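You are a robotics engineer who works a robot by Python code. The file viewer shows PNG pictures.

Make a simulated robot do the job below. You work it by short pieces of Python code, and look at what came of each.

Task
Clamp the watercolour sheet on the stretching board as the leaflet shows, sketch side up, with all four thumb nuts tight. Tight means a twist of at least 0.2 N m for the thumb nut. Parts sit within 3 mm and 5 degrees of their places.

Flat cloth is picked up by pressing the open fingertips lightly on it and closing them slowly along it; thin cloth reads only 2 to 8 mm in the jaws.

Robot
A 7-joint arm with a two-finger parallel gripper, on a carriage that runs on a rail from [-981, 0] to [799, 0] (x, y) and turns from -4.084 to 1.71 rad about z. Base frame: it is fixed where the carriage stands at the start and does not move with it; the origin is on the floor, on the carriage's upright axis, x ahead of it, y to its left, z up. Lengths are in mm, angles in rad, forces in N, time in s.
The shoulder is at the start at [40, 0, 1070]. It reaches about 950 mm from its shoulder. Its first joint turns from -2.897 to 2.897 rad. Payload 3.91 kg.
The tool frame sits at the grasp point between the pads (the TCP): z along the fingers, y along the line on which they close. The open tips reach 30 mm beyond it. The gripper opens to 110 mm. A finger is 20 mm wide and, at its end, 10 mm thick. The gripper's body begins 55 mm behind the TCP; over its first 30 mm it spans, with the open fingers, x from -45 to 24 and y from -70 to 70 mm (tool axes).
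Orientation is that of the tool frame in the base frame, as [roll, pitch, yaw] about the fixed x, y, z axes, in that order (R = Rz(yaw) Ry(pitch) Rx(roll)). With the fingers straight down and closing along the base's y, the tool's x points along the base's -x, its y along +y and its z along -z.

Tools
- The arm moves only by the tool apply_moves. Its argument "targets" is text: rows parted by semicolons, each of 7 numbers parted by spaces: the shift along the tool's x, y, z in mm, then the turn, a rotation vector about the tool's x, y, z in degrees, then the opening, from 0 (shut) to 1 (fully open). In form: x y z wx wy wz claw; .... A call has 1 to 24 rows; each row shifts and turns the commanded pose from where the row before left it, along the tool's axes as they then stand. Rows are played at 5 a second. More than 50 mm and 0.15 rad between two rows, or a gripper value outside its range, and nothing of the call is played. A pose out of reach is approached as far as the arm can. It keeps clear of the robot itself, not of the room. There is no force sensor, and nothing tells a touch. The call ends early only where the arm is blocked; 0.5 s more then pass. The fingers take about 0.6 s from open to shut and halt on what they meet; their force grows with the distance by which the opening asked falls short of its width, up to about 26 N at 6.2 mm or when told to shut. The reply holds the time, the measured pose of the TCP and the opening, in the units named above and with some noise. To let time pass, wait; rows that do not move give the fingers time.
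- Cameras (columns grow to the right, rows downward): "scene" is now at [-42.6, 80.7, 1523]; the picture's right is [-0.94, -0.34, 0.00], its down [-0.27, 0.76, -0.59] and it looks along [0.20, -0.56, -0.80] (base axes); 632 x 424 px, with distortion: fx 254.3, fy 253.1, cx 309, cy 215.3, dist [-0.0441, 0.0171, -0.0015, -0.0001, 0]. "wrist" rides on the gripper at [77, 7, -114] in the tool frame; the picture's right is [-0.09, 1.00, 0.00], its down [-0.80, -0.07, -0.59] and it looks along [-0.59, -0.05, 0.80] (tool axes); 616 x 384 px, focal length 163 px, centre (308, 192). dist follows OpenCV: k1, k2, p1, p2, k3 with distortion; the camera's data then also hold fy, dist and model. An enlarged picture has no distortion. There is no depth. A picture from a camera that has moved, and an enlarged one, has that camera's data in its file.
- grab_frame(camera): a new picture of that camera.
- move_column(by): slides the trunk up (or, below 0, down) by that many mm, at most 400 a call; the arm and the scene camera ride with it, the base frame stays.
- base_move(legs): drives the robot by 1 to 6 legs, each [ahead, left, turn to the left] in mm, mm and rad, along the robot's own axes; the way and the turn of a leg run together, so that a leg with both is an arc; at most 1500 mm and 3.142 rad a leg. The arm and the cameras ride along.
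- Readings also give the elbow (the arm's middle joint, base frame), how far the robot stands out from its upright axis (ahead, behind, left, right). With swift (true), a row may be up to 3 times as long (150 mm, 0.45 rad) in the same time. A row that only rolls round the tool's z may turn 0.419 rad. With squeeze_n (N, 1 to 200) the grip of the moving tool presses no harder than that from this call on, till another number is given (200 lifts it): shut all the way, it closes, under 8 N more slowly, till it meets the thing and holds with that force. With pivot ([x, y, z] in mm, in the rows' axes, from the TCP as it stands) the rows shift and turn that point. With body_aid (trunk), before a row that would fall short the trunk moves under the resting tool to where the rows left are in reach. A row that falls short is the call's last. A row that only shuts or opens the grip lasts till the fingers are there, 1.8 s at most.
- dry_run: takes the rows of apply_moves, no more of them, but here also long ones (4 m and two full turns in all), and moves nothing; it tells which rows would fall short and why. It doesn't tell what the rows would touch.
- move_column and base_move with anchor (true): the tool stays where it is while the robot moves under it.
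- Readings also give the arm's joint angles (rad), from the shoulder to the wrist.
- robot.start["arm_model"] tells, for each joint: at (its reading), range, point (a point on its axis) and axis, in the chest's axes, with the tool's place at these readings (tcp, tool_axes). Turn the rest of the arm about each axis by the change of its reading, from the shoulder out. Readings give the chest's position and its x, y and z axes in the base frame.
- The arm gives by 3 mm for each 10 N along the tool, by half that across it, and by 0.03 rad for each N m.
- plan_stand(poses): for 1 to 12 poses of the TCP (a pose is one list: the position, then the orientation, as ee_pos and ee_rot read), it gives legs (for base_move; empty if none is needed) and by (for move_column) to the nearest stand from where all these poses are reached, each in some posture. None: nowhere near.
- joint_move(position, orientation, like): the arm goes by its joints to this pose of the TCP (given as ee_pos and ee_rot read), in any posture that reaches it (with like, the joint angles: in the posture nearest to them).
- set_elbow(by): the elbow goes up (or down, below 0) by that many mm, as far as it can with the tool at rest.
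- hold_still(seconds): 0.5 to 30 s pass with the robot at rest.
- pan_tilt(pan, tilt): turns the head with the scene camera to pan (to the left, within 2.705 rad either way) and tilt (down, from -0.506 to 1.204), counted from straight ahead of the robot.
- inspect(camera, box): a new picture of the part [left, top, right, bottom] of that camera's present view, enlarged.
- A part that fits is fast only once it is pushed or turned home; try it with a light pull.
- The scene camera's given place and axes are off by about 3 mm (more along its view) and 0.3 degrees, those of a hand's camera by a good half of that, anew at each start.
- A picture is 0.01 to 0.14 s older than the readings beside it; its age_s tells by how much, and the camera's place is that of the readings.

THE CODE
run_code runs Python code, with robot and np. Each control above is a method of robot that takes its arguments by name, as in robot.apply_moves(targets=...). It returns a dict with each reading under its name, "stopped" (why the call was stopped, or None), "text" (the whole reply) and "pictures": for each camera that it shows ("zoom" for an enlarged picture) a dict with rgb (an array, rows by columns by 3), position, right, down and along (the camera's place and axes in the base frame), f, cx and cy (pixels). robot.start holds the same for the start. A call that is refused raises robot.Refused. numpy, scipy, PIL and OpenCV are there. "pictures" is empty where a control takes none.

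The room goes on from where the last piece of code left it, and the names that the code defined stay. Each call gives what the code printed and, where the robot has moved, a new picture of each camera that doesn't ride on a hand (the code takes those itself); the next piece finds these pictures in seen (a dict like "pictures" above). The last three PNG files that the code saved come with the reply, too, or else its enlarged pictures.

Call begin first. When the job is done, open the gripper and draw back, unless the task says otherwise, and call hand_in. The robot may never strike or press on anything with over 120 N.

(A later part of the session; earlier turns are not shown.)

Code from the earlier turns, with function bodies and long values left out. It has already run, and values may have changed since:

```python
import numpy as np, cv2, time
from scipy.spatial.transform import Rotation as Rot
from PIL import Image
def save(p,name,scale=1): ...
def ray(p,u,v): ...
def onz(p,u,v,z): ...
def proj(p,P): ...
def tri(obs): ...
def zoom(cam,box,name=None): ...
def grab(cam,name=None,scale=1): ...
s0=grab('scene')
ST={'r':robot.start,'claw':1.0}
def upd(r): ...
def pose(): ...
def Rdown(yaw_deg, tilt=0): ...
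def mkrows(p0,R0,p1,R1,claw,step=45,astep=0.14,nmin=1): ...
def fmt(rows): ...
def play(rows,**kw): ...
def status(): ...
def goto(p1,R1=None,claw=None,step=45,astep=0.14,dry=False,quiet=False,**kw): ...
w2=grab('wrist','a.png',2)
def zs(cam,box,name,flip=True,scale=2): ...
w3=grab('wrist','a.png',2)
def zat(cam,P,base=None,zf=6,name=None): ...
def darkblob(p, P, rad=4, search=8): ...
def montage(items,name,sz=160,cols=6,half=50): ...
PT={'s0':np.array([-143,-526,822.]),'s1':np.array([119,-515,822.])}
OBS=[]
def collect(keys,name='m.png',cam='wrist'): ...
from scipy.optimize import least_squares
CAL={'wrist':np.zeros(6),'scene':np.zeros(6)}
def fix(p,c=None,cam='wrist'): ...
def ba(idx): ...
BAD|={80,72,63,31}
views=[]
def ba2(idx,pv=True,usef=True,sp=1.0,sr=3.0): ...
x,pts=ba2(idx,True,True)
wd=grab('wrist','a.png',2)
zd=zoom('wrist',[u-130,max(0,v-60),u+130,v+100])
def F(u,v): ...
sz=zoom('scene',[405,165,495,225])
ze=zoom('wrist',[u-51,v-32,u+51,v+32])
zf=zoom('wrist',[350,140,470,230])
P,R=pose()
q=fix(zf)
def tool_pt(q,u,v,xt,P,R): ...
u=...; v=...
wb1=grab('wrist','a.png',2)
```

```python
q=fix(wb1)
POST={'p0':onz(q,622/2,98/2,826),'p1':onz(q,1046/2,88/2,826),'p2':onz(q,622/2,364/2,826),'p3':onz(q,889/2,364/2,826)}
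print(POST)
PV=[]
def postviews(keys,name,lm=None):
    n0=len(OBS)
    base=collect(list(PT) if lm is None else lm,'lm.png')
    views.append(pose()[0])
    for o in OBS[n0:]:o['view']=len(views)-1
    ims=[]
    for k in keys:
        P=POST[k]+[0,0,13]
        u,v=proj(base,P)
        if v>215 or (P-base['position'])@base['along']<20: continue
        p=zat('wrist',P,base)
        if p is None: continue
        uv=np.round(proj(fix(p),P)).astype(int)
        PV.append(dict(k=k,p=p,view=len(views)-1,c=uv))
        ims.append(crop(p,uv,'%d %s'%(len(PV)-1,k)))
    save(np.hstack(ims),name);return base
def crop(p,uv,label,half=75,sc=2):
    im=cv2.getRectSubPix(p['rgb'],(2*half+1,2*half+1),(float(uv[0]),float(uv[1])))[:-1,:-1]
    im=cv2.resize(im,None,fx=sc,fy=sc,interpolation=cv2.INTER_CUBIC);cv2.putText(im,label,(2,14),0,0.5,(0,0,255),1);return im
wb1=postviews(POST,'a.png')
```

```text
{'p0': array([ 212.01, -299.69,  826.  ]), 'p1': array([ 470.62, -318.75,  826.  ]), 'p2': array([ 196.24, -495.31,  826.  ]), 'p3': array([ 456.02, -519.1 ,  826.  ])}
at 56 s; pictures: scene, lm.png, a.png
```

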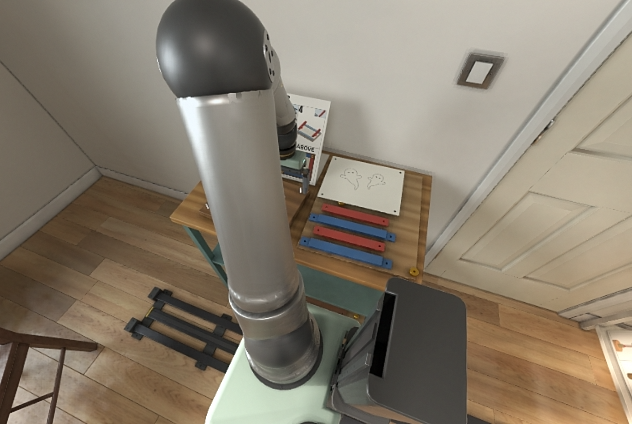

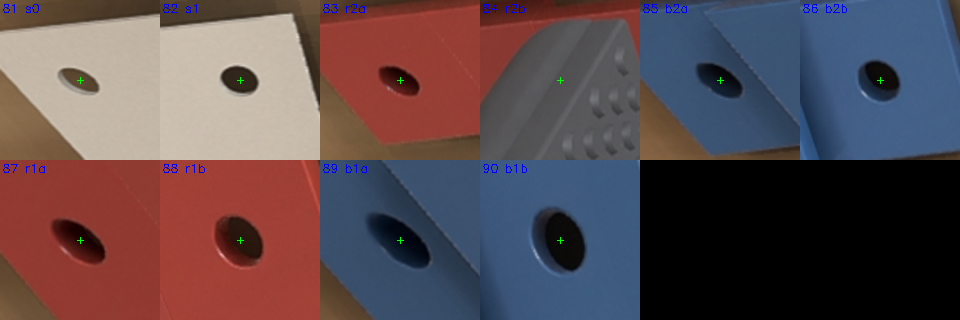

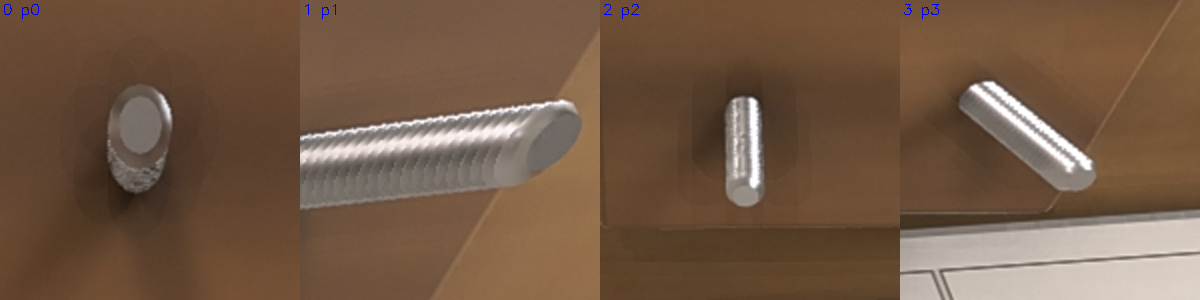

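```python
BAD|={84}
for k in POST: POST[k]=POST[k]+[0,0,10]
goto([340,-430,980],Rdown(90,0))
wb2=postviews(POST,'a.png'); lm1=np.array(Image.open('lm.png'))
goto([380,-400,980],Rdown(0,0))
wb3=postviews(POST,'b.png'); lm2=np.array(Image.open('lm.png'))
save(np.vstack([lm1,lm2]),'lm.png')
save(np.vstack([np.array(Image.open('a.png'))]),'a.png');save(np.array(Image.open('b.png')),'b.png')
```

```text
t 57.0 pos [ 339.6 -430.   980.9] xyaw 89.8 z [0.001, 0.005, -1.0] gap 109.9 q [0.792, 0.52, -0.225, 1.723, 0.143, 0.918, 0.494]
t 60.7 pos [ 381.9 -401.6  978.7] xyaw -0.3 z [-0.002, 0.003, -1.0] gap 109.9 q [0.452, 0.583, -0.56, 1.716, 0.365, 0.953, 1.99]
at 62 s; pictures: scene, lm.png, a.png, b.png
```

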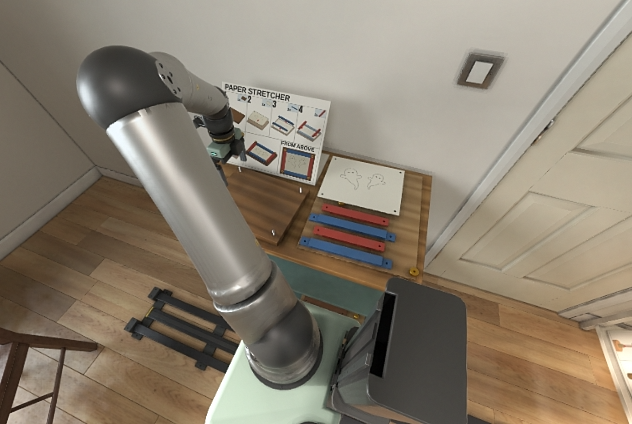

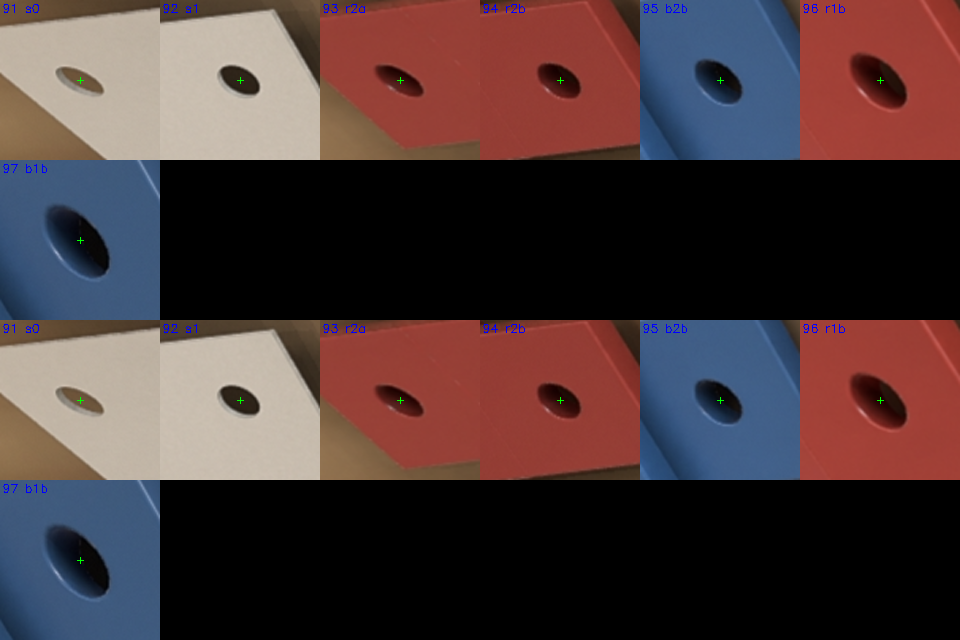

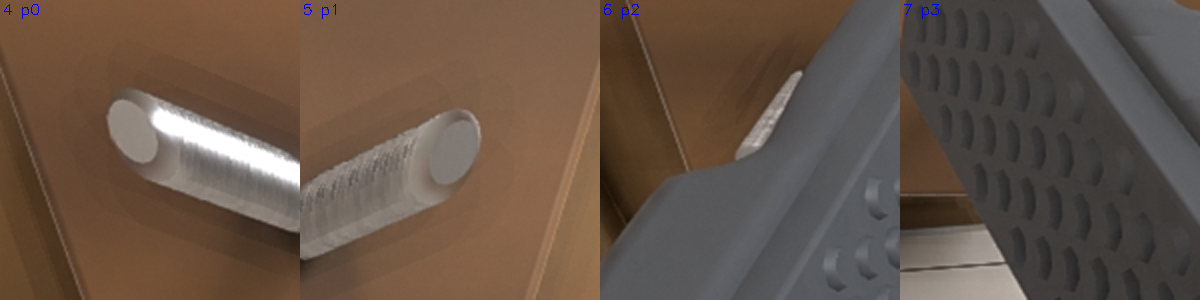

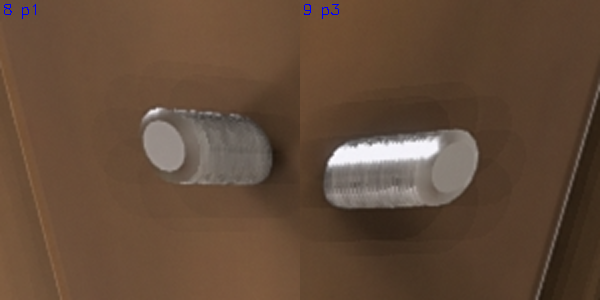

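```python
goto([340,-400,980],Rdown(90,-18))
wb4=postviews(POST,'a.png'); lm1=np.array(Image.open('lm.png'))
goto([250,-400,980],Rdown(180,0))
wb5=postviews(POST,'b.png'); lm2=np.array(Image.open('lm.png'))
save(np.vstack([lm1,lm2]),'lm.png')
save(np.vstack([np.array(Image.open('a.png'))]),'a.png');save(np.array(Image.open('b.png')),'b.png')
```

```text
t 64.6 pos [ 338.3 -400.4  979.7] xyaw 90.0 z [-0.001, -0.314, -0.95] gap 109.9 q [0.527, 0.387, -0.375, 2.004, -0.133, 0.536, 0.817]
t 68.4 pos [ 252.2 -400.4  981.1] xyaw 179.9 z [0.002, -0.002, -1.0] gap 109.9 q [1.175, 0.354, 0.103, 1.988, -0.047, 0.799, -1.047]
at 69 s; pictures: scene, lm.png, a.png, b.png
```

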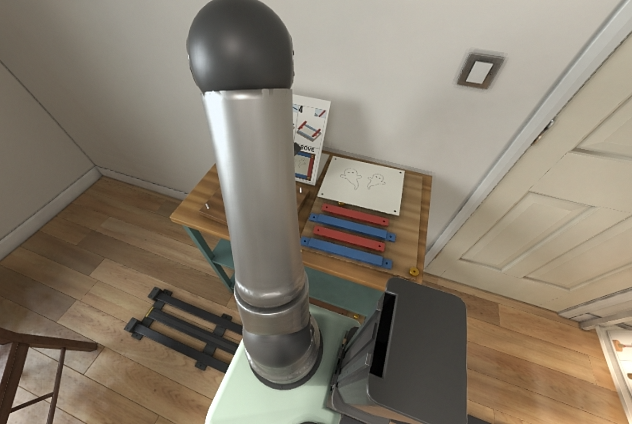

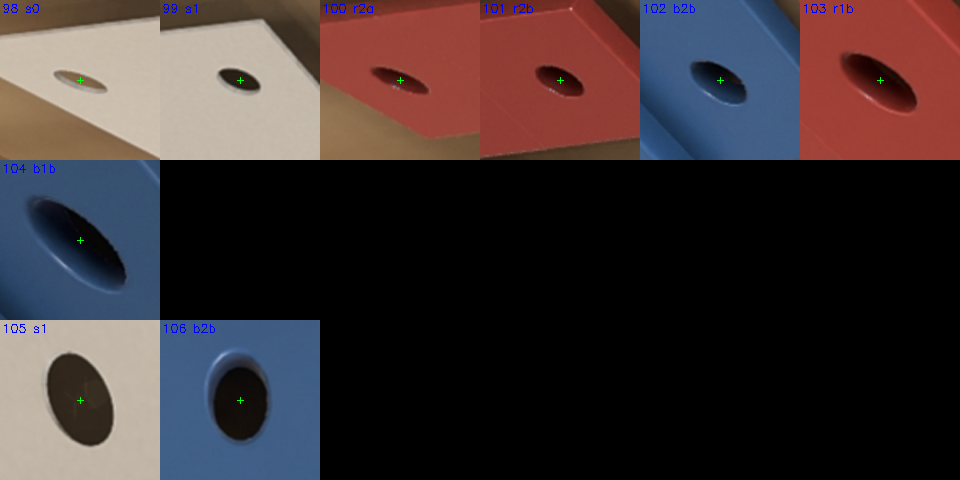

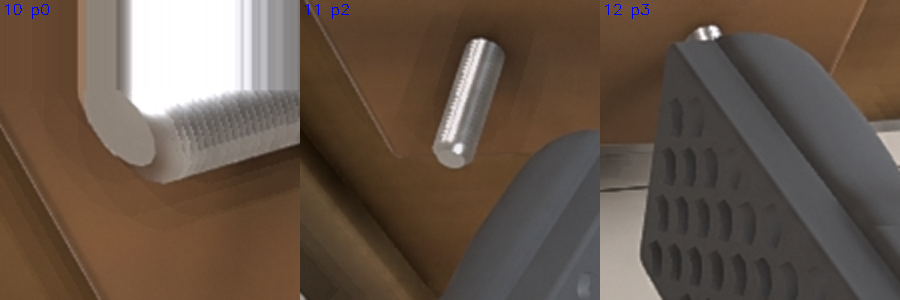

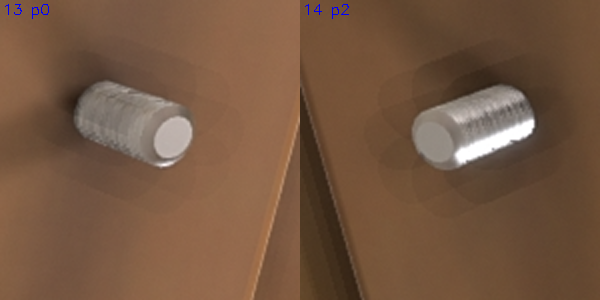

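```python
def uncrop(c,X,Y,half=75,sc=2): return np.array([c[0]+(X+.5)/sc-.5-half,c[1]+(Y+.5)/sc-.5-half])
for i,(X,Y) in {0:(141.5,125),1:(253,140),2:(145,195),3:(176,180),4:(133,131),5:(155,152),8:(163,146),9:(154,166),11:(152,158),13:(173,138),14:(134,142)}.items():
    v=PV[i];OBS.append(dict(k=v['k'],p=v['p'],uv=uncrop(v['c'],X,Y),view=v['view'],cam='wrist'))
for k in POST: PT[k]=POST[k]+[0,0,15]
idx=[i for i in range(len(OBS)) if i not in BAD]
x,pts=ba2(idx,True,False,sp=0.6,sr=1.5)
for k,v in pts.items():print(k,v)
for a,b in [('p0','p1'),('p2','p3'),('p0','p2'),('p1','p3')]:
    d=pts[b]-pts[a];print(a,b,np.linalg.norm(d).round(2),np.degrees(np.arctan2(d[1],d[0])).round(2))
CAL['wrist']=x[:6];PT.update(pts);VE=x[8+3*len(pts):].reshape(-1,6)
def vfix(p,view):
    q=fix(p);e=VE[view];dR=Rot.from_rotvec(e[3:]/1000).as_matrix();t=p['tcp']
    q['position']=t+dR@(q['position']-t)+e[:3]
    for a in('right','down','along'):q[a]=dR@q[a]
    return q
def circ(P,r,n=40):
    a=np.linspace(0,2*np.pi,n);return np.array(P)+np.c_[r*np.cos(a),r*np.sin(a),0*a]
def overlay(q,curves,center,half=100,sc=3,col=(0,255,0)):
    c=np.round(proj(q,center)).astype(int);im=crop(q,c,'',half,sc)
    for cv in curves:
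        uv=(np.atleast_2d(proj(q,cv))-c+half+0.5)*sc-0.5
        for a in uv: cv2.circle(im,(int(round(a[0]*16)),int(round(a[1]*16))),8,col,-1,cv2.LINE_AA,4)
    return im
ims=[]
for i in [3,11,14]:
    v=PV[i];q=vfix(v['p'],v['view']);T=PT[v['k']]
    ims.append(overlay(q,[circ(T,2),circ(T-[0,0,1],3),circ([T[0],T[1],826],3)],T-[0,0,12],65,3))
save(np.hstack(ims),'a.png')
```

```text
cal [-1.33 -0.67  0.72  2.94 -1.14  0.9  -0.  ] rms 0.035952772930843896
[[ 0.97 -0.38  0.63  0.45 -0.34  0.28]
 [ 0.49  0.74 -0.64  0.12 -0.6  -0.26]
 [-0.15  0.48 -0.06  0.23  1.13 -0.05]
 [-0.57  0.02  0.75  0.78  0.88  0.52]
 [ 0.56 -0.02  0.3  -0.15 -0.71  0.24]
 [-0.06  0.37 -0.59  0.03 -0.27 -1.29]
 [-0.2   0.07 -0.63 -0.82 -0.01  0.69]
 [-0.15 -0.5   0.03 -0.68  0.36 -0.62]
 [-0.99 -0.64  0.03 -0.2   1.3   1.17]
 [-0.09 -0.55 -0.45 -0.4  -1.2  -2.42]
 [ 0.33  0.36  1.07 -0.67  0.2  -0.17]
 [-0.36  0.02 -0.3   0.54 -0.64  0.45]
 [ 0.09  0.73 -0.1   0.71 -0.04  0.43]
 [ 0.17 -0.06  0.34  0.26  0.38 -0.9 ]
 [-0.05 -0.61 -0.16 -0.41  0.1   0.13]]
[('s0', np.float64(259.59)), ('s2', np.float64(259.32)), ('s0', np.float64(199.65)), ('s1', np.float64(199.48)), ('r1a', np.float64(199.62)), ('r2a', np.float64(199.63)), ('b1a', np.float64(259.69)), ('b2a', np.float64(259.64))]
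b1a [-148.15 -323.85  814.04]
b1b [ 111.35 -313.72  814.04]
b2a [-144.26 -423.61  814.1 ]
b2b [ 115.18 -413.52  814.08]
p0 [ 211.15 -298.51  848.95]
p1 [ 470.78 -318.95  847.91]
p2 [ 195.17 -497.54  848.41]
p3 [ 454.6  -519.18  847.38]
r1a [-116.2  -372.51  820.07]
r1b [  83.27 -364.82  820.2 ]
r2a [-112.36 -472.32  820.11]
r2b [  87.12 -464.58  820.22]
s0 [-140.45 -523.38  825.26]
s1 [ 118.95 -513.4   825.39]
s2 [-132.69 -722.87  824.95]
s3 [ 126.44 -712.74  825.39]
p0 p1 260.44 -4.5
p2 p3 260.33 -4.77
p0 p2 199.67 -94.59
p1 p3 200.89 -94.62
at 69 s; pictures: a.png
```

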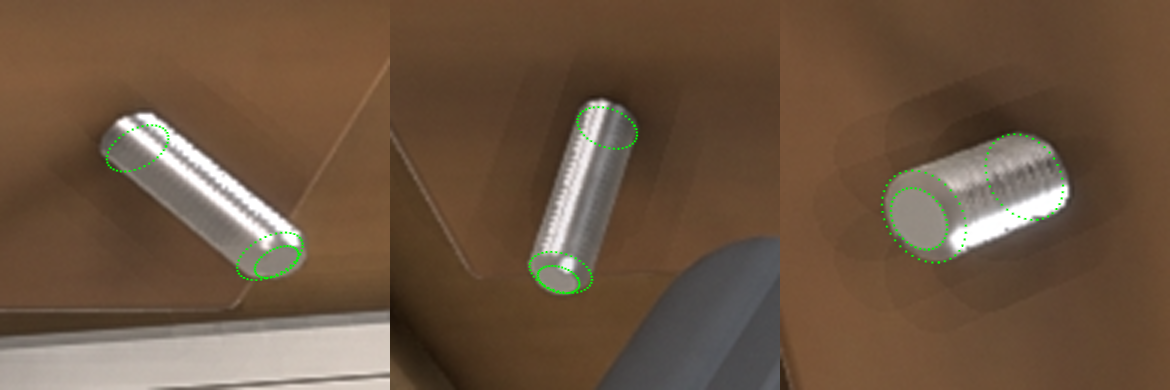

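```python
def rect(cx,cy,yaw,z,loc):
    c,s=np.cos(np.radians(yaw)),np.sin(np.radians(yaw));return np.array([cx+c*loc[0]-s*loc[1],cy+s*loc[0]+c*loc[1],z])
LOC=[(-130,100),(130,100),(-130,-100),(130,-100)]
def geom(g):
    pts={}
    for i in range(4):
        pts['p%d'%i]=rect(*g[0:4],LOC[i]);pts['s%d'%i]=rect(*g[4:8],LOC[i])
    for j,(nm,L,z) in enumerate([('b1',130,g[20]),('b2',130,g[20]),('r1',100,g[21]),('r2',100,g[21])]):
        a=g[8+3*j:11+3*j];pts[nm+'a']=rect(*a,z,(-L,0));pts[nm+'b']=rect(*a,z,(L,0))
    return pts
g0=np.array([333,-408.5,-4.6,848.3,-7,-618,2.2,825.3,-18,-319,2.2,-14,-418,2.2,-16,-368,2.2,-12,-468,2.2,814,820.])
def res3(x):
    pts=geom(x[6:28]);out=[];E=x[28:].reshape(-1,6)
    for i in idx:
        o=OBS[i];q=fix(o['p'],x[:6]);e=E[o['view']];dR=Rot.from_rotvec(e[3:]/1000).as_matrix();t=o['p']['tcp']
        D=dR.T@(pts[o['k']]-(t+dR@(q['position']-t)+e[:3]));dist=D@q['along']
        out.append(np.array([D@q['right'],D@q['down']])-(o['uv']-[q['cx'],q['cy']])/q['f']*dist)
    return np.concatenate([np.ravel(out)/0.1,x[:3]/2,x[3:6]/3,(E/np.array([.5]*3+[1.2]*3)).ravel()])
s=least_squares(res3,np.concatenate([CAL['wrist'],g0,VE.ravel()]),loss='soft_l1',f_scale=2)
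print(s.x[:6],s.x[6:28],np.sqrt((s.fun[:2*len(idx)]**2).mean())*0.1)
CAL['wrist']=s.x[:6];G=s.x[6:28].copy();VE=s.x[28:].reshape(-1,6);PT.update(geom(G));print(VE.std(0))
for k in POST:print(k,PT[k])
# camera in tool frame, averaged over the views
Ms=[];Mr=[]
for vi in range(len(views)):
    o=[o for o in OBS if o['view']==vi] 
    p=o[0]['p'];q=vfix(p,vi);Ms.append(p['Rt'].T@(q['position']-p['tcp']));Mr.append(p['Rt'].T@np.stack([q['right'],q['down'],q['along']],1))
Ms=np.array(Ms);print(Ms.mean(0),Ms.std(0));Mrot=Rot.from_matrix(Mr).mean();print((Rot.from_matrix(Mr)*Mrot.inv()).as_rotvec().std(0)*1000)
CAMP=Ms.mean(0);CAMR=Mrot.as_matrix()
# leaflet corners
print(tri([(fix(w2),463/2,187/2),(fix(w3),765/2,284/2),(fix(wb1),598/2,405/2)]),tri([(fix(w2),818/2,153/2),(fix(w3),1159/2,249/2),(fix(wb1),985/2,379/2)]))
print(tri([(s0,331,103),(fix(w2),505/2,432/2)]))
print('board corners',[onz(fix(wb1),u/2,v/2,824) for u,v in [(581,42),(1117,34),(596,383)]])
```

```text
[-1.15 -0.72  0.39  2.47 -1.6   0.75] [ 332.97 -408.22   -4.58  848.46   -7.01 -618.36    2.19  825.25  -18.42 -318.56    2.21  -14.61 -418.46    2.21  -16.5  -368.49    2.2   -12.69
 -468.42    2.21  813.97  820.05] 0.06407943290232886
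[0.53 0.49 0.6  0.62 0.64 0.99]
p0 [ 211.37 -298.16  848.46]
p1 [ 470.54 -318.92  848.46]
p2 [ 195.41 -497.53  848.46]
p3 [ 454.58 -518.28  848.46]
[  77.49    5.8  -113.96] [0.74 0.73 0.72]
[0.83 1.33 1.38]
(array([ 164.73, -564.03,  801.83]), [1.16, 0.68, 1.7]) (array([ 582.75, -561.65,  806.23]), [0.69, 1.21, 0.96])
(array([ 163.7 , -701.3 , 1077.74]), [8.87, 8.87])
board corners [array([ 189.48, -273.93,  824.  ]), array([ 495.03, -297.72,  824.  ]), array([ 167.73, -516.68,  824.  ])]
at 69 s; pictures: none, as the robot has not moved
```

```python
goto([150,-400,1020],Rdown(92,0))
r=upd(robot.base_move(legs=[[-350,0,0]]));print(r['text'])
def Rside(psi,tau):
    # fingers along heading psi, dipped by tau; tool y up, tool x (camera) to the left
    p,t=np.radians(psi),np.radians(tau);z=np.array([np.cos(p)*np.cos(t),np.sin(p)*np.cos(t),-np.sin(t)]);x=np.array([-np.sin(p),np.cos(p),0])
    return np.stack([x,np.cross(z,x),z],1)
goto([-230,-600,980],Rside(2.2,10),dry=True)
o=OBS[16];q=vfix(o['p'],o['view']);save(o['p'],'a.png')
o=OBS[45];q2=vfix(o['p'],o['view']);save(o['p'],'b.png')
```

```text
t 72.0 pos [ 148.9 -400.  1019. ] xyaw 92.2 z [0.0, 0.003, -1.0] gap 109.9 q [1.124, 0.213, -0.204, 2.068, 0.058, 0.867, 0.173]
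time_s: 74.4
ee_pos: [-205.2, -400.7, 1018.5]
ee_rot: [-3.141, -0.002, 1.607]
finger_gap: 109.9
joint angles: [1.124, 0.213, -0.202, 2.068, 0.056, 0.867, 0.171]
elbow: [-270.4, -109.6, 1429.2]
trunk travel left (down, up): [-510.0, 80.0]
robot x, y, heading: [-352.5, 0.5, -0.006]
stands out: [1361.0, 840.0, 220.0, 452.0]
chest position: [-352.3, 0.7, 1064.8]
chest axes: [[1.0, -0.0046, 0.0001], [0.0046, 1.0, -0.0001], [-0.0001, 0.0001, 1.0]]
head pan, tilt: [-1.227, 0.934]
every row is in reach
at 74 s; pictures: scene, a.png, b.png
```

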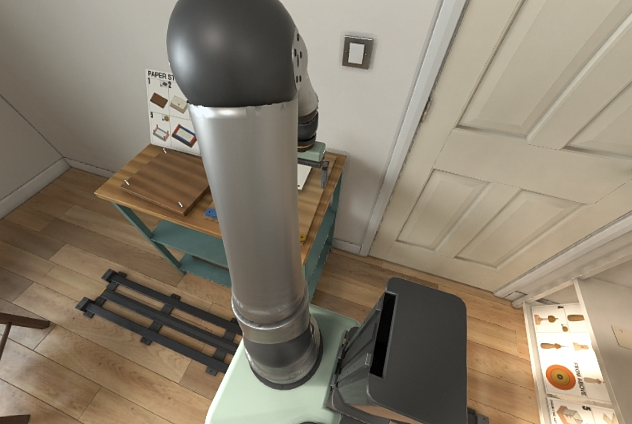

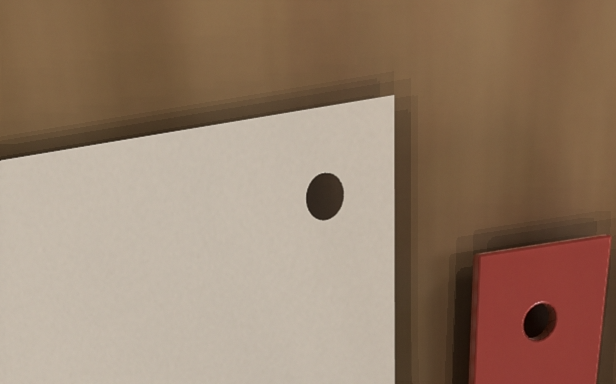

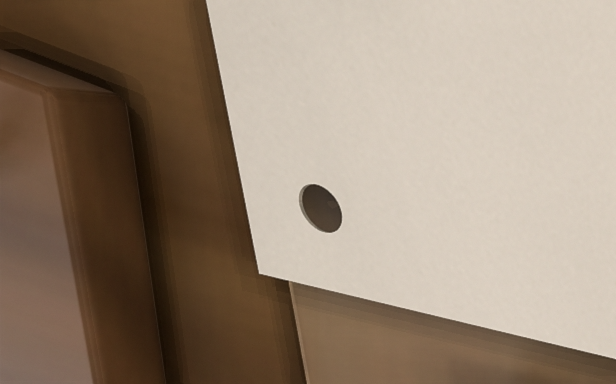

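```python
def toloc(P,g):
    c,s=np.cos(np.radians(g[2])),np.sin(np.radians(g[2]));d=P[:2]-g[:2];return np.array([c*d[0]+s*d[1],-s*d[0]+c*d[1]])
print(toloc(onz(q,394,95.5,825.25),G[4:8]),toloc(onz(q2,259,274,825.25),G[4:8]))
print('red',toloc(onz(q,479,254,820.05),G[17:20]),toloc(onz(q,610,236,820.05),G[17:20]))
CMD={}
def sync():
    CMD['p'],CMD['R']=pose()
def err():
    p,R=pose();return p-CMD['p'],Rot.from_matrix(R@CMD['R'].T).as_rotvec()*1000
def go(p1=None,R1=None,claw=None,step=45,astep=0.14,nmin=1,quiet=False,dry=False,**kw):
    if p1 is None:p1=CMD['p']
    if R1 is None:R1=CMD['R']
    if claw is None: claw=ST['claw']
    p1=np.array(p1,float)
    rows=mkrows(CMD['p'],CMD['R'],p1,R1,claw,step,astep,nmin)
    if dry: print(robot.dry_run(targets=fmt(rows[:24]))['text']);return
    r=play(rows,**kw);CMD['p'],CMD['R']=p1.copy(),R1.copy()
    extra=[l for l in r['text'].split('\n') if l.split(':')[0] not in KNOWN]
    if extra: print('NOTE',extra)
    if not quiet:
        e=err();print('t',r['time_s'],'pos',np.array(r['ee_pos']),'err',e[0],e[1].round(1),'gap',r['finger_gap'],'q',np.array(r['joint angles']))
    return r
KNOWN={'time_s','ee_pos','ee_rot','finger_gap','joint angles','elbow',"joints allow a turn about the tool's z of",'trunk travel left (down, up)','robot x, y, heading','stands out','chest position','chest axes','head pan, tilt'}
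sync()
go([-230,-500,1000],Rside(2.2,50))
go([-230,-600,980],Rside(2.2,10))
go([-230,-607,920],Rside(2.2,10))
w=grab('wrist','a.png',2)
```

```text
[-144.87  115.05] [145.03 115.23]
red [-115.09  -14.81] [-114.69   14.51]
t 76.0 pos [-229.4 -500.1 1001.4] err [ 0.6 -0.1  1.4] [3.  0.7 1.8] gap 109.9 q [ 1.61  0.52 -0.07  1.81  0.83  1.11 -0.64]
t 77.5 pos [-229.  -600.6  981.6] err [ 1.  -0.6  1.6] [-5.9 -2.6  5.8] gap 109.9 q [ 1.85  0.99  0.14  1.36  1.19  1.54 -0.79]
t 78.3 pos [-229.8 -607.2  922.1] err [ 0.2 -0.2  2.1] [-5.9 -2.6  3.8] gap 109.9 q [ 1.84  1.12  0.14  1.29  1.18  1.52 -0.84]
at 78 s; pictures: scene, a.png
```

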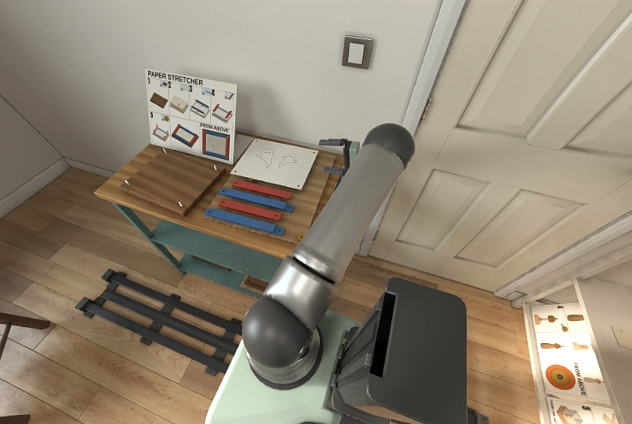

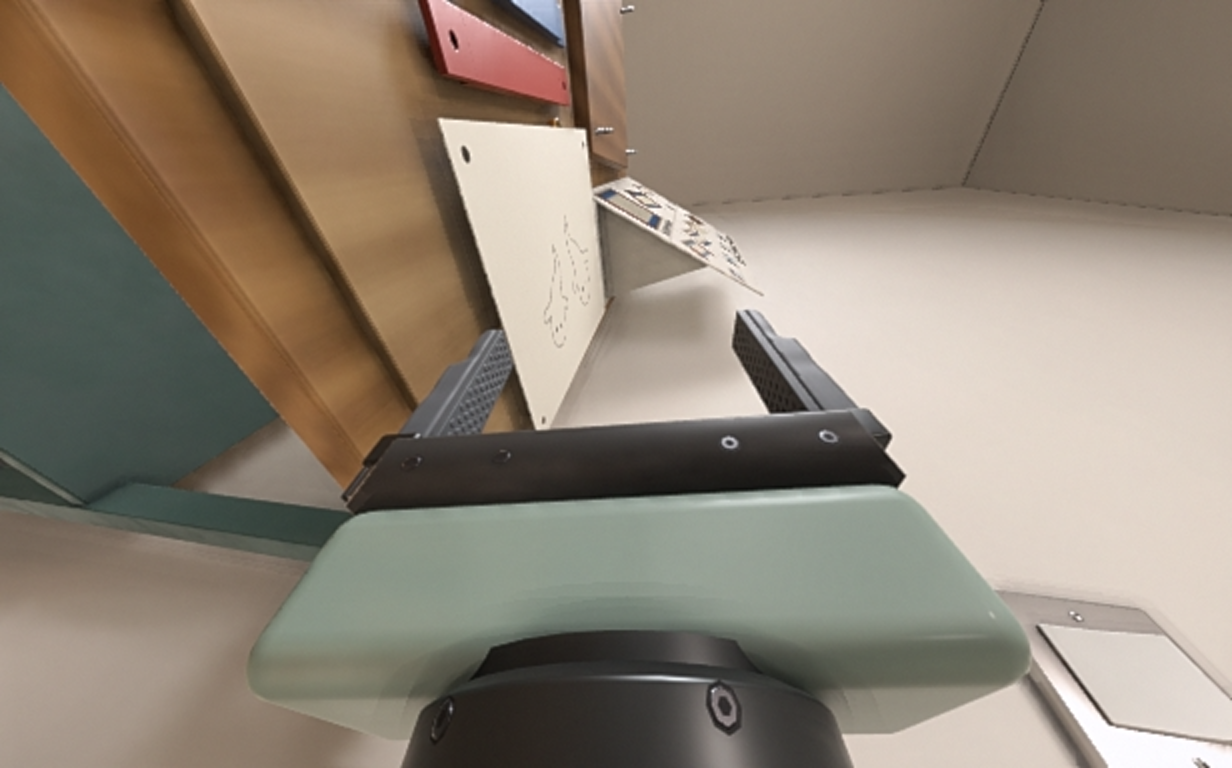

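```python
def localize(keys,name='lm.png',extra=[],verbose=True):
    # TCP pose from landmarks seen by the wrist camera, with the readings as a prior
    upd(robot.hold_still(seconds=0.5));base=grab('wrist');ob=[];items=[]
    for k in keys:
        if (PT[k]-base['position'])@base['along']<20: continue
        u,v=proj(base,PT[k])
        if v>210: continue
        p=zat('wrist',PT[k],base)
        if p is None: continue
        b=darkblob(fix(p),PT[k])
        if b is None: continue
        if np.linalg.norm(b[0]-proj(fix(p),PT[k]))*((PT[k]-p['position'])@p['along'])/p['f']>3.5: continue
        ob.append((PT[k],p,b[0]));items.append((p,b[0],k))
    if items and name: montage(items,name)
    return solvepose(ob+extra,base,verbose)
def solvepose(ob,base,verbose=True):
    P0,R0=pose();q=fix(base);Rc=np.stack([q['right'],q['down'],q['along']],1)@CAMR.T;Pc=q['position']-Rc@CAMP
    def get(x): return P0+x[:3],Rot.from_rotvec(x[3:]/1000).as_matrix()@R0
    def res(x):
        P,R=get(x);out=[]
        for X,p,uv in ob:
            D=CAMR.T@(R.T@(X-P)-CAMP);out+=list((D[:2]-(uv-[p['cx'],p['cy']])/p['f']*D[2])/0.12)
        return np.r_[out,x[:3]/0.6,x[3:]/1.2,(P-Pc)/0.6,Rot.from_matrix(R@Rc.T).as_rotvec()*1000/1.2]
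    s=least_squares(res,np.zeros(6),loss='soft_l1',f_scale=2);P,R=get(s.x)
    if verbose: print('loc',len(ob),'P',P,'vs reading',s.x,'res',(s.fun[:2*len(ob)]*0.12).round(2))
    return P,R
def campic(p,P,R):
    q=dict(p);B=R@CAMR;q['position']=P+R@CAMP;q['right'],q['down'],q['along']=B.T;return q
go([-185,-606,884],Rside(2.2,10),step=20)
Pl,Rl=localize(['s0','s1','s2','r2a','r2b'])
for nm,t in [('tip pad',[0,-55,30]),('tip outer',[0,-65,30]),('step',[0,-70,0])]:print(nm,Pl+Rl@np.array(t))
zz=zoom('wrist',[190,130,310,205]);save(np.rot90(zz['rgb'],1).copy(),'a.png',2)
sz=zat('scene',[-160,-610,820]);save(sz,'b.png',2)
```

```text
t 79.3 pos [-184.6 -606.1  884.7] err [ 0.4 -0.1  0.7] [-6.  -0.6  3.8] gap 109.9 q [ 1.78  1.18  0.16  1.3   1.22  1.44 -0.89]
loc 3 P [-184.77 -605.47  884.85] vs reading [ 0.13  0.63  0.05  0.91 -0.53  0.18] res [-0.02 -0.01 -0.01  0.12  0.02 -0.1 ]
tip pad [-164.79 -605.05  825.48]
tip outer [-166.52 -605.18  815.63]
step [-196.91 -606.37  815.92]
at 80 s; pictures: scene, lm.png, a.png, b.png
```

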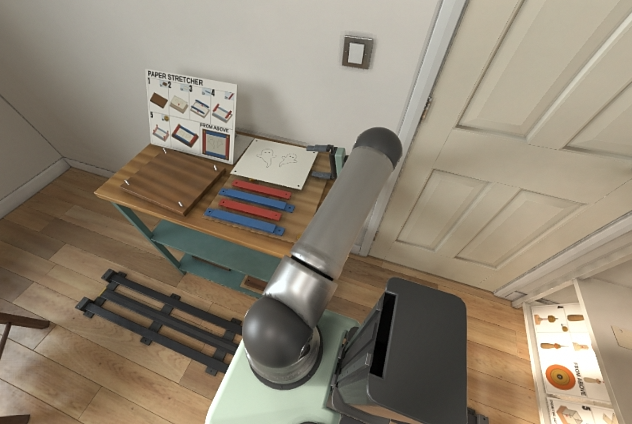

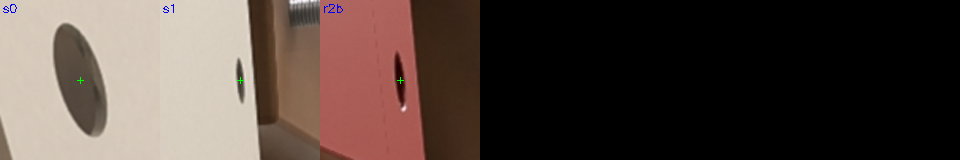

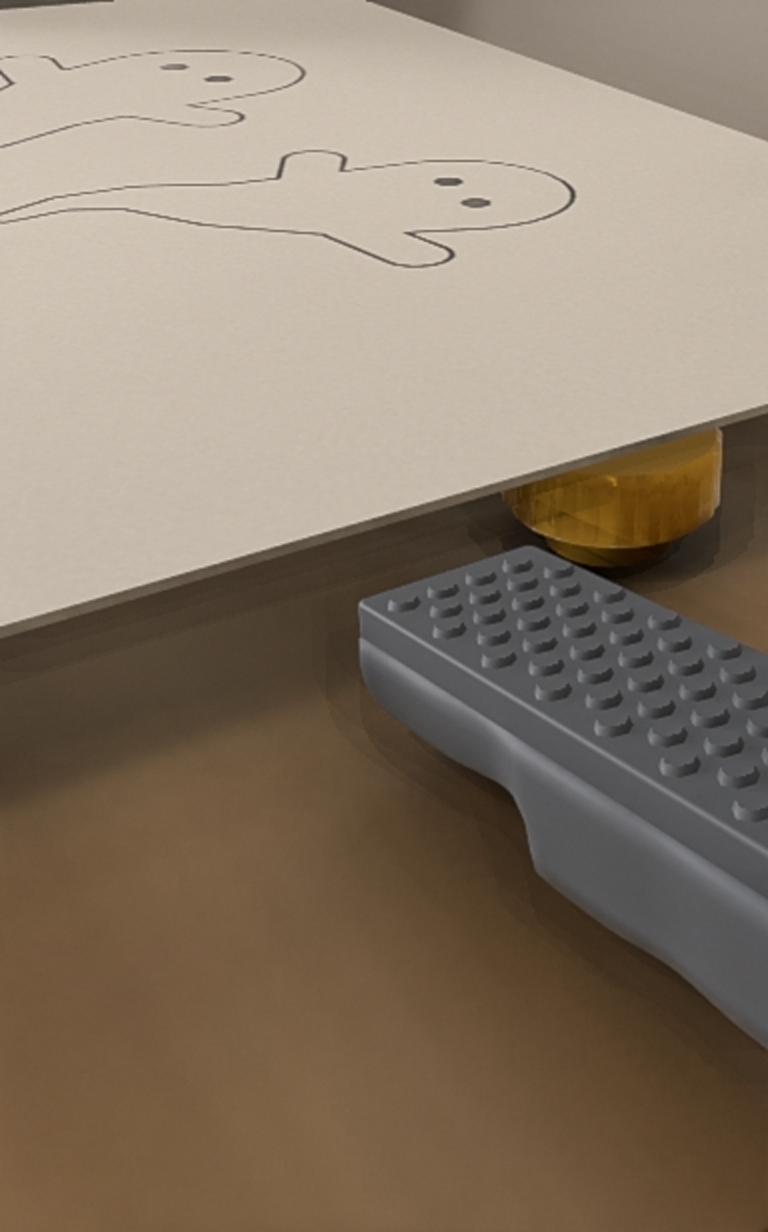

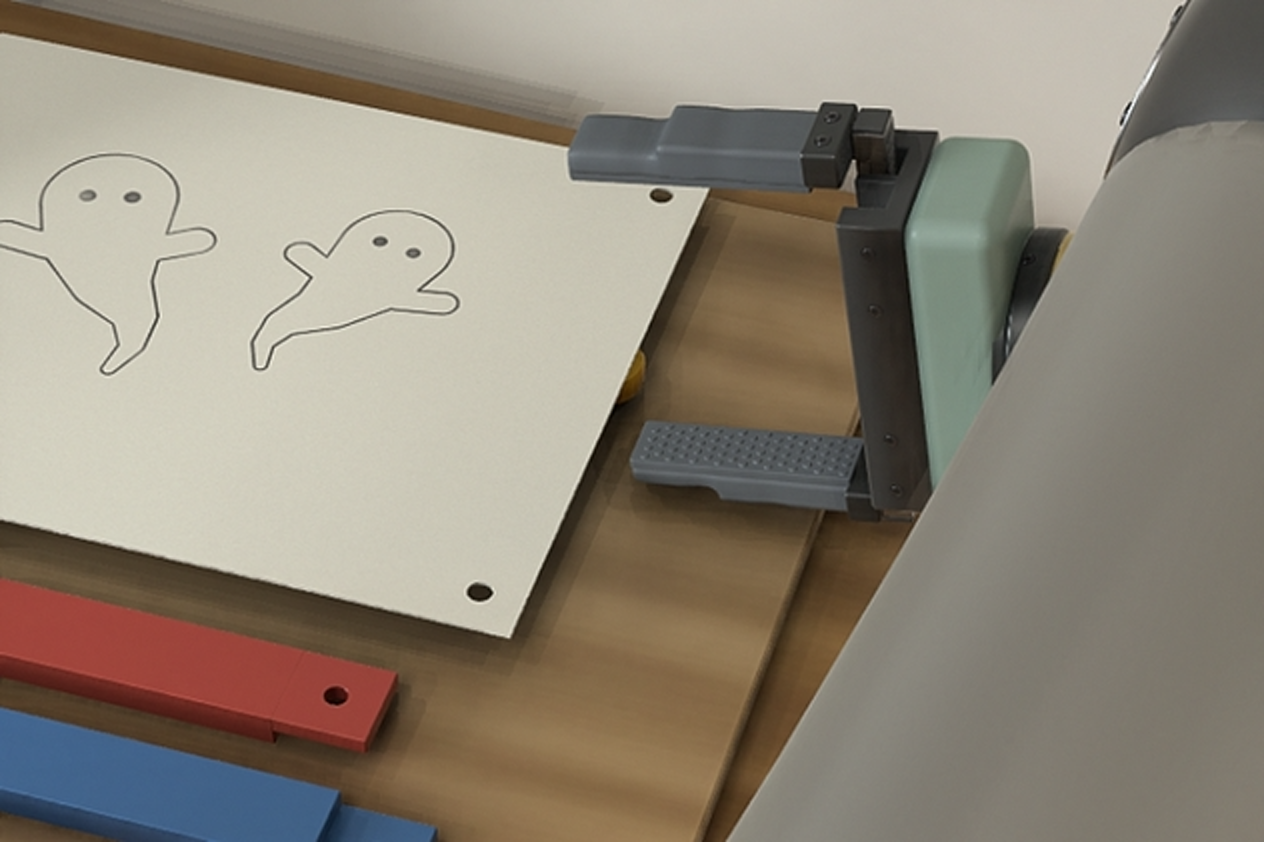

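```python
qt=campic(zz,np.zeros(3),np.eye(3))
for (X,Y),xt in [((360,603),10),((527,546),-10)]:
    o,d=ray(qt,615-(Y-.5)/2,(X-.5)/2);print(o+d*(xt-o[0])/d[0],o+d*(-55-o[1])/d[1])
go(CMD['p']+[0,0,-6],step=3)
Pl,Rl=localize(['s0','s1','s2','r2a','r2b'],None)
print(Pl+Rl@np.array([0,-65,30]))
go(CMD['p']+[38,1.4,0],step=5)
Pl,Rl=localize(['s0','s1','s2','r2a','r2b'],None)
for nm,t in [('tip pad',[0,-55,30]),('tip outer',[0,-65,30]),('step',[0,-70,0])]:print(nm,Pl+Rl@np.array(t))
zz=zoom('wrist',[190,130,310,205]);save(np.rot90(zz['rgb'],1).copy(),'a.png',1)
sz=zat('scene',[-160,-610,820]);save(sz,'b.png',2)
```

```text
[ 10.   -55.73  28.85] [ 10.8  -55.    27.15]
[-10.   -56.37  30.83] [ -8.08 -55.    27.65]
t 80.4 pos [-185.3 -605.8  878.5] err [-0.3  0.2  0.5] [-7.   0.4  0.8] gap 109.9 q [ 1.78  1.19  0.16  1.29  1.21  1.44 -0.89]
loc 3 P [-184.87 -605.54  879.61] vs reading [ 0.43  0.26  0.91  1.45 -0.32  0.1 ] res [-0.04 -0.03 -0.05 -0.05  0.11  0.08]
[-166.64 -605.21  810.38]
t 82.9 pos [-147.8 -604.8  878.6] err [-0.8 -0.2  0.6] [-7.   0.4  0.8] gap 109.9 q [ 1.74  1.18  0.19  1.32  1.24  1.38 -0.9 ]
loc 3 P [-147.33 -603.84  877.93] vs reading [ 0.57  0.86 -0.67  0.13 -0.56 -0.87] res [-0.11 -0.09 -0.07 -0.01  0.18  0.08]
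tip pad [-127.34 -603.36  818.55]
tip outer [-129.08 -603.48  808.7 ]
step [-159.47 -604.64  808.99]
at 83 s; pictures: scene, a.png, b.png
```

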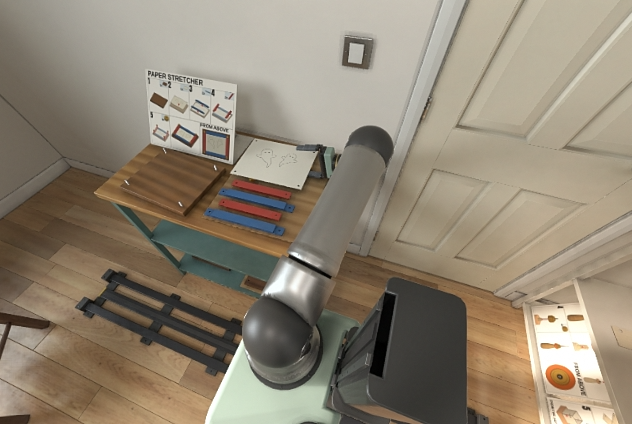

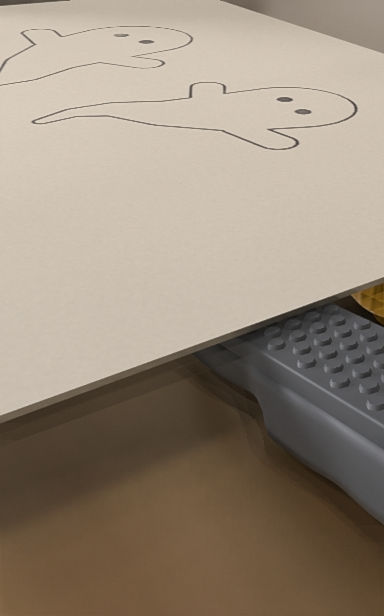

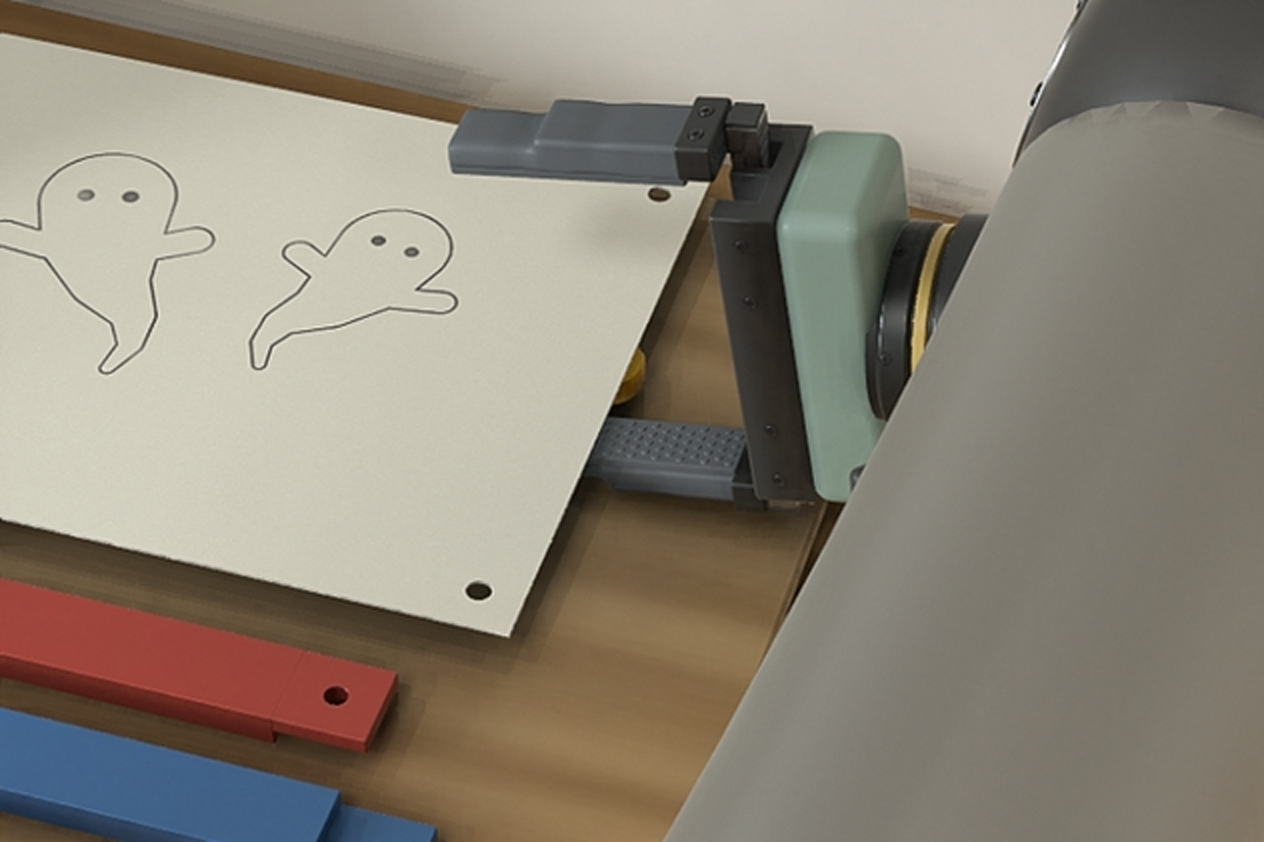

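```python
def grip(c,n=1,hold=2,**kw):
    c0=ST['claw'];rows=[[0]*6+[c0+(c-c0)*(i+1)/n] for i in range(n)]+[[0]*6+[c]]*hold
    r=play(rows,**kw);print('t',r['time_s'],'gap',r['finger_gap']);return r
grip(0.4,12)
w=grab('wrist','a.png',2)
sz=zat('scene',[-30,-610,840],zf=4);save(sz,'b.png',2)
```

```text
t 86.6 gap 44.3
at 87 s; pictures: scene, a.png, b.png
```

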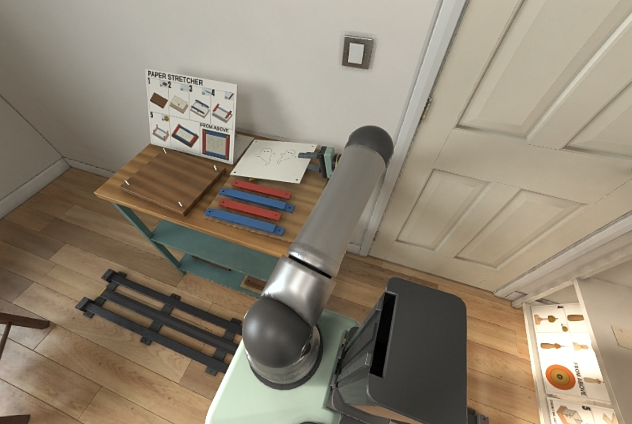

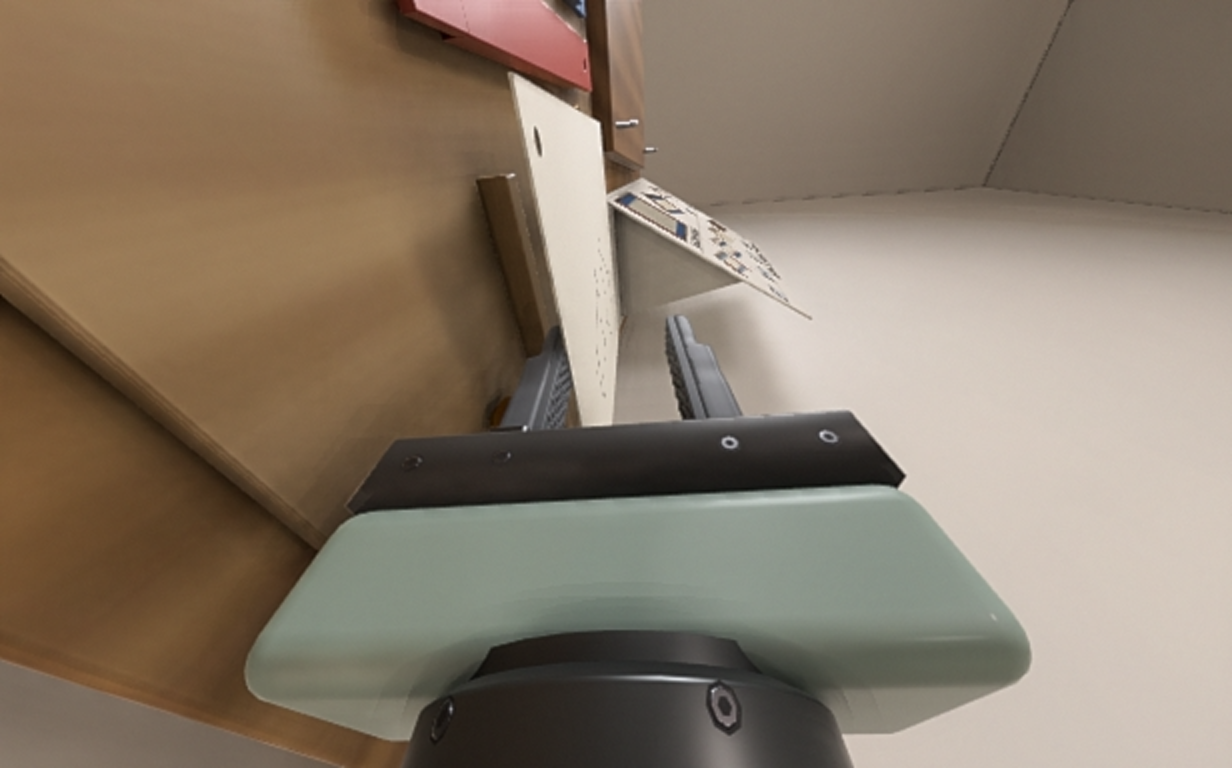

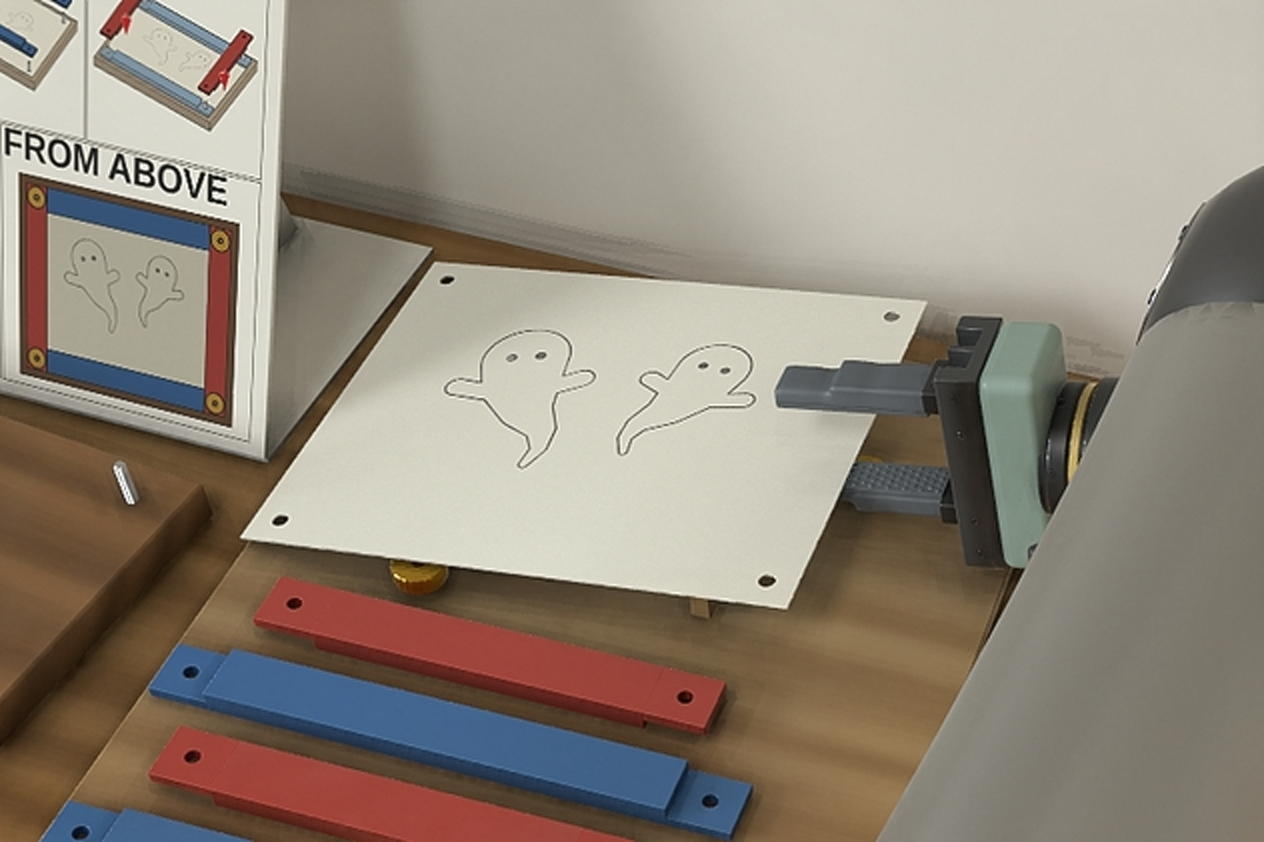

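```python
grip(0.05,9,hold=1)
grip(0.0,1,hold=4)
sz=zat('scene',[-30,-610,840],zf=4);save(sz,'a.png',1)
go(CMD['p']+[0,0,25],step=5)
w=grab('wrist','c.png',2)
sz=zat('scene',[-30,-610,860],zf=4);save(sz,'b.png',2)
```

```text
t 89.5 gap 6.4
t 90.7 gap 0.1
t 92.1 pos [-147.8 -604.4  903.7] err [-0.8  0.2  0.7] [-0.9 -2.4  0.8] gap 0.1 q [ 1.74  1.13  0.19  1.35  1.25  1.39 -0.87]
at 92 s; pictures: scene, a.png, c.png, b.png
```

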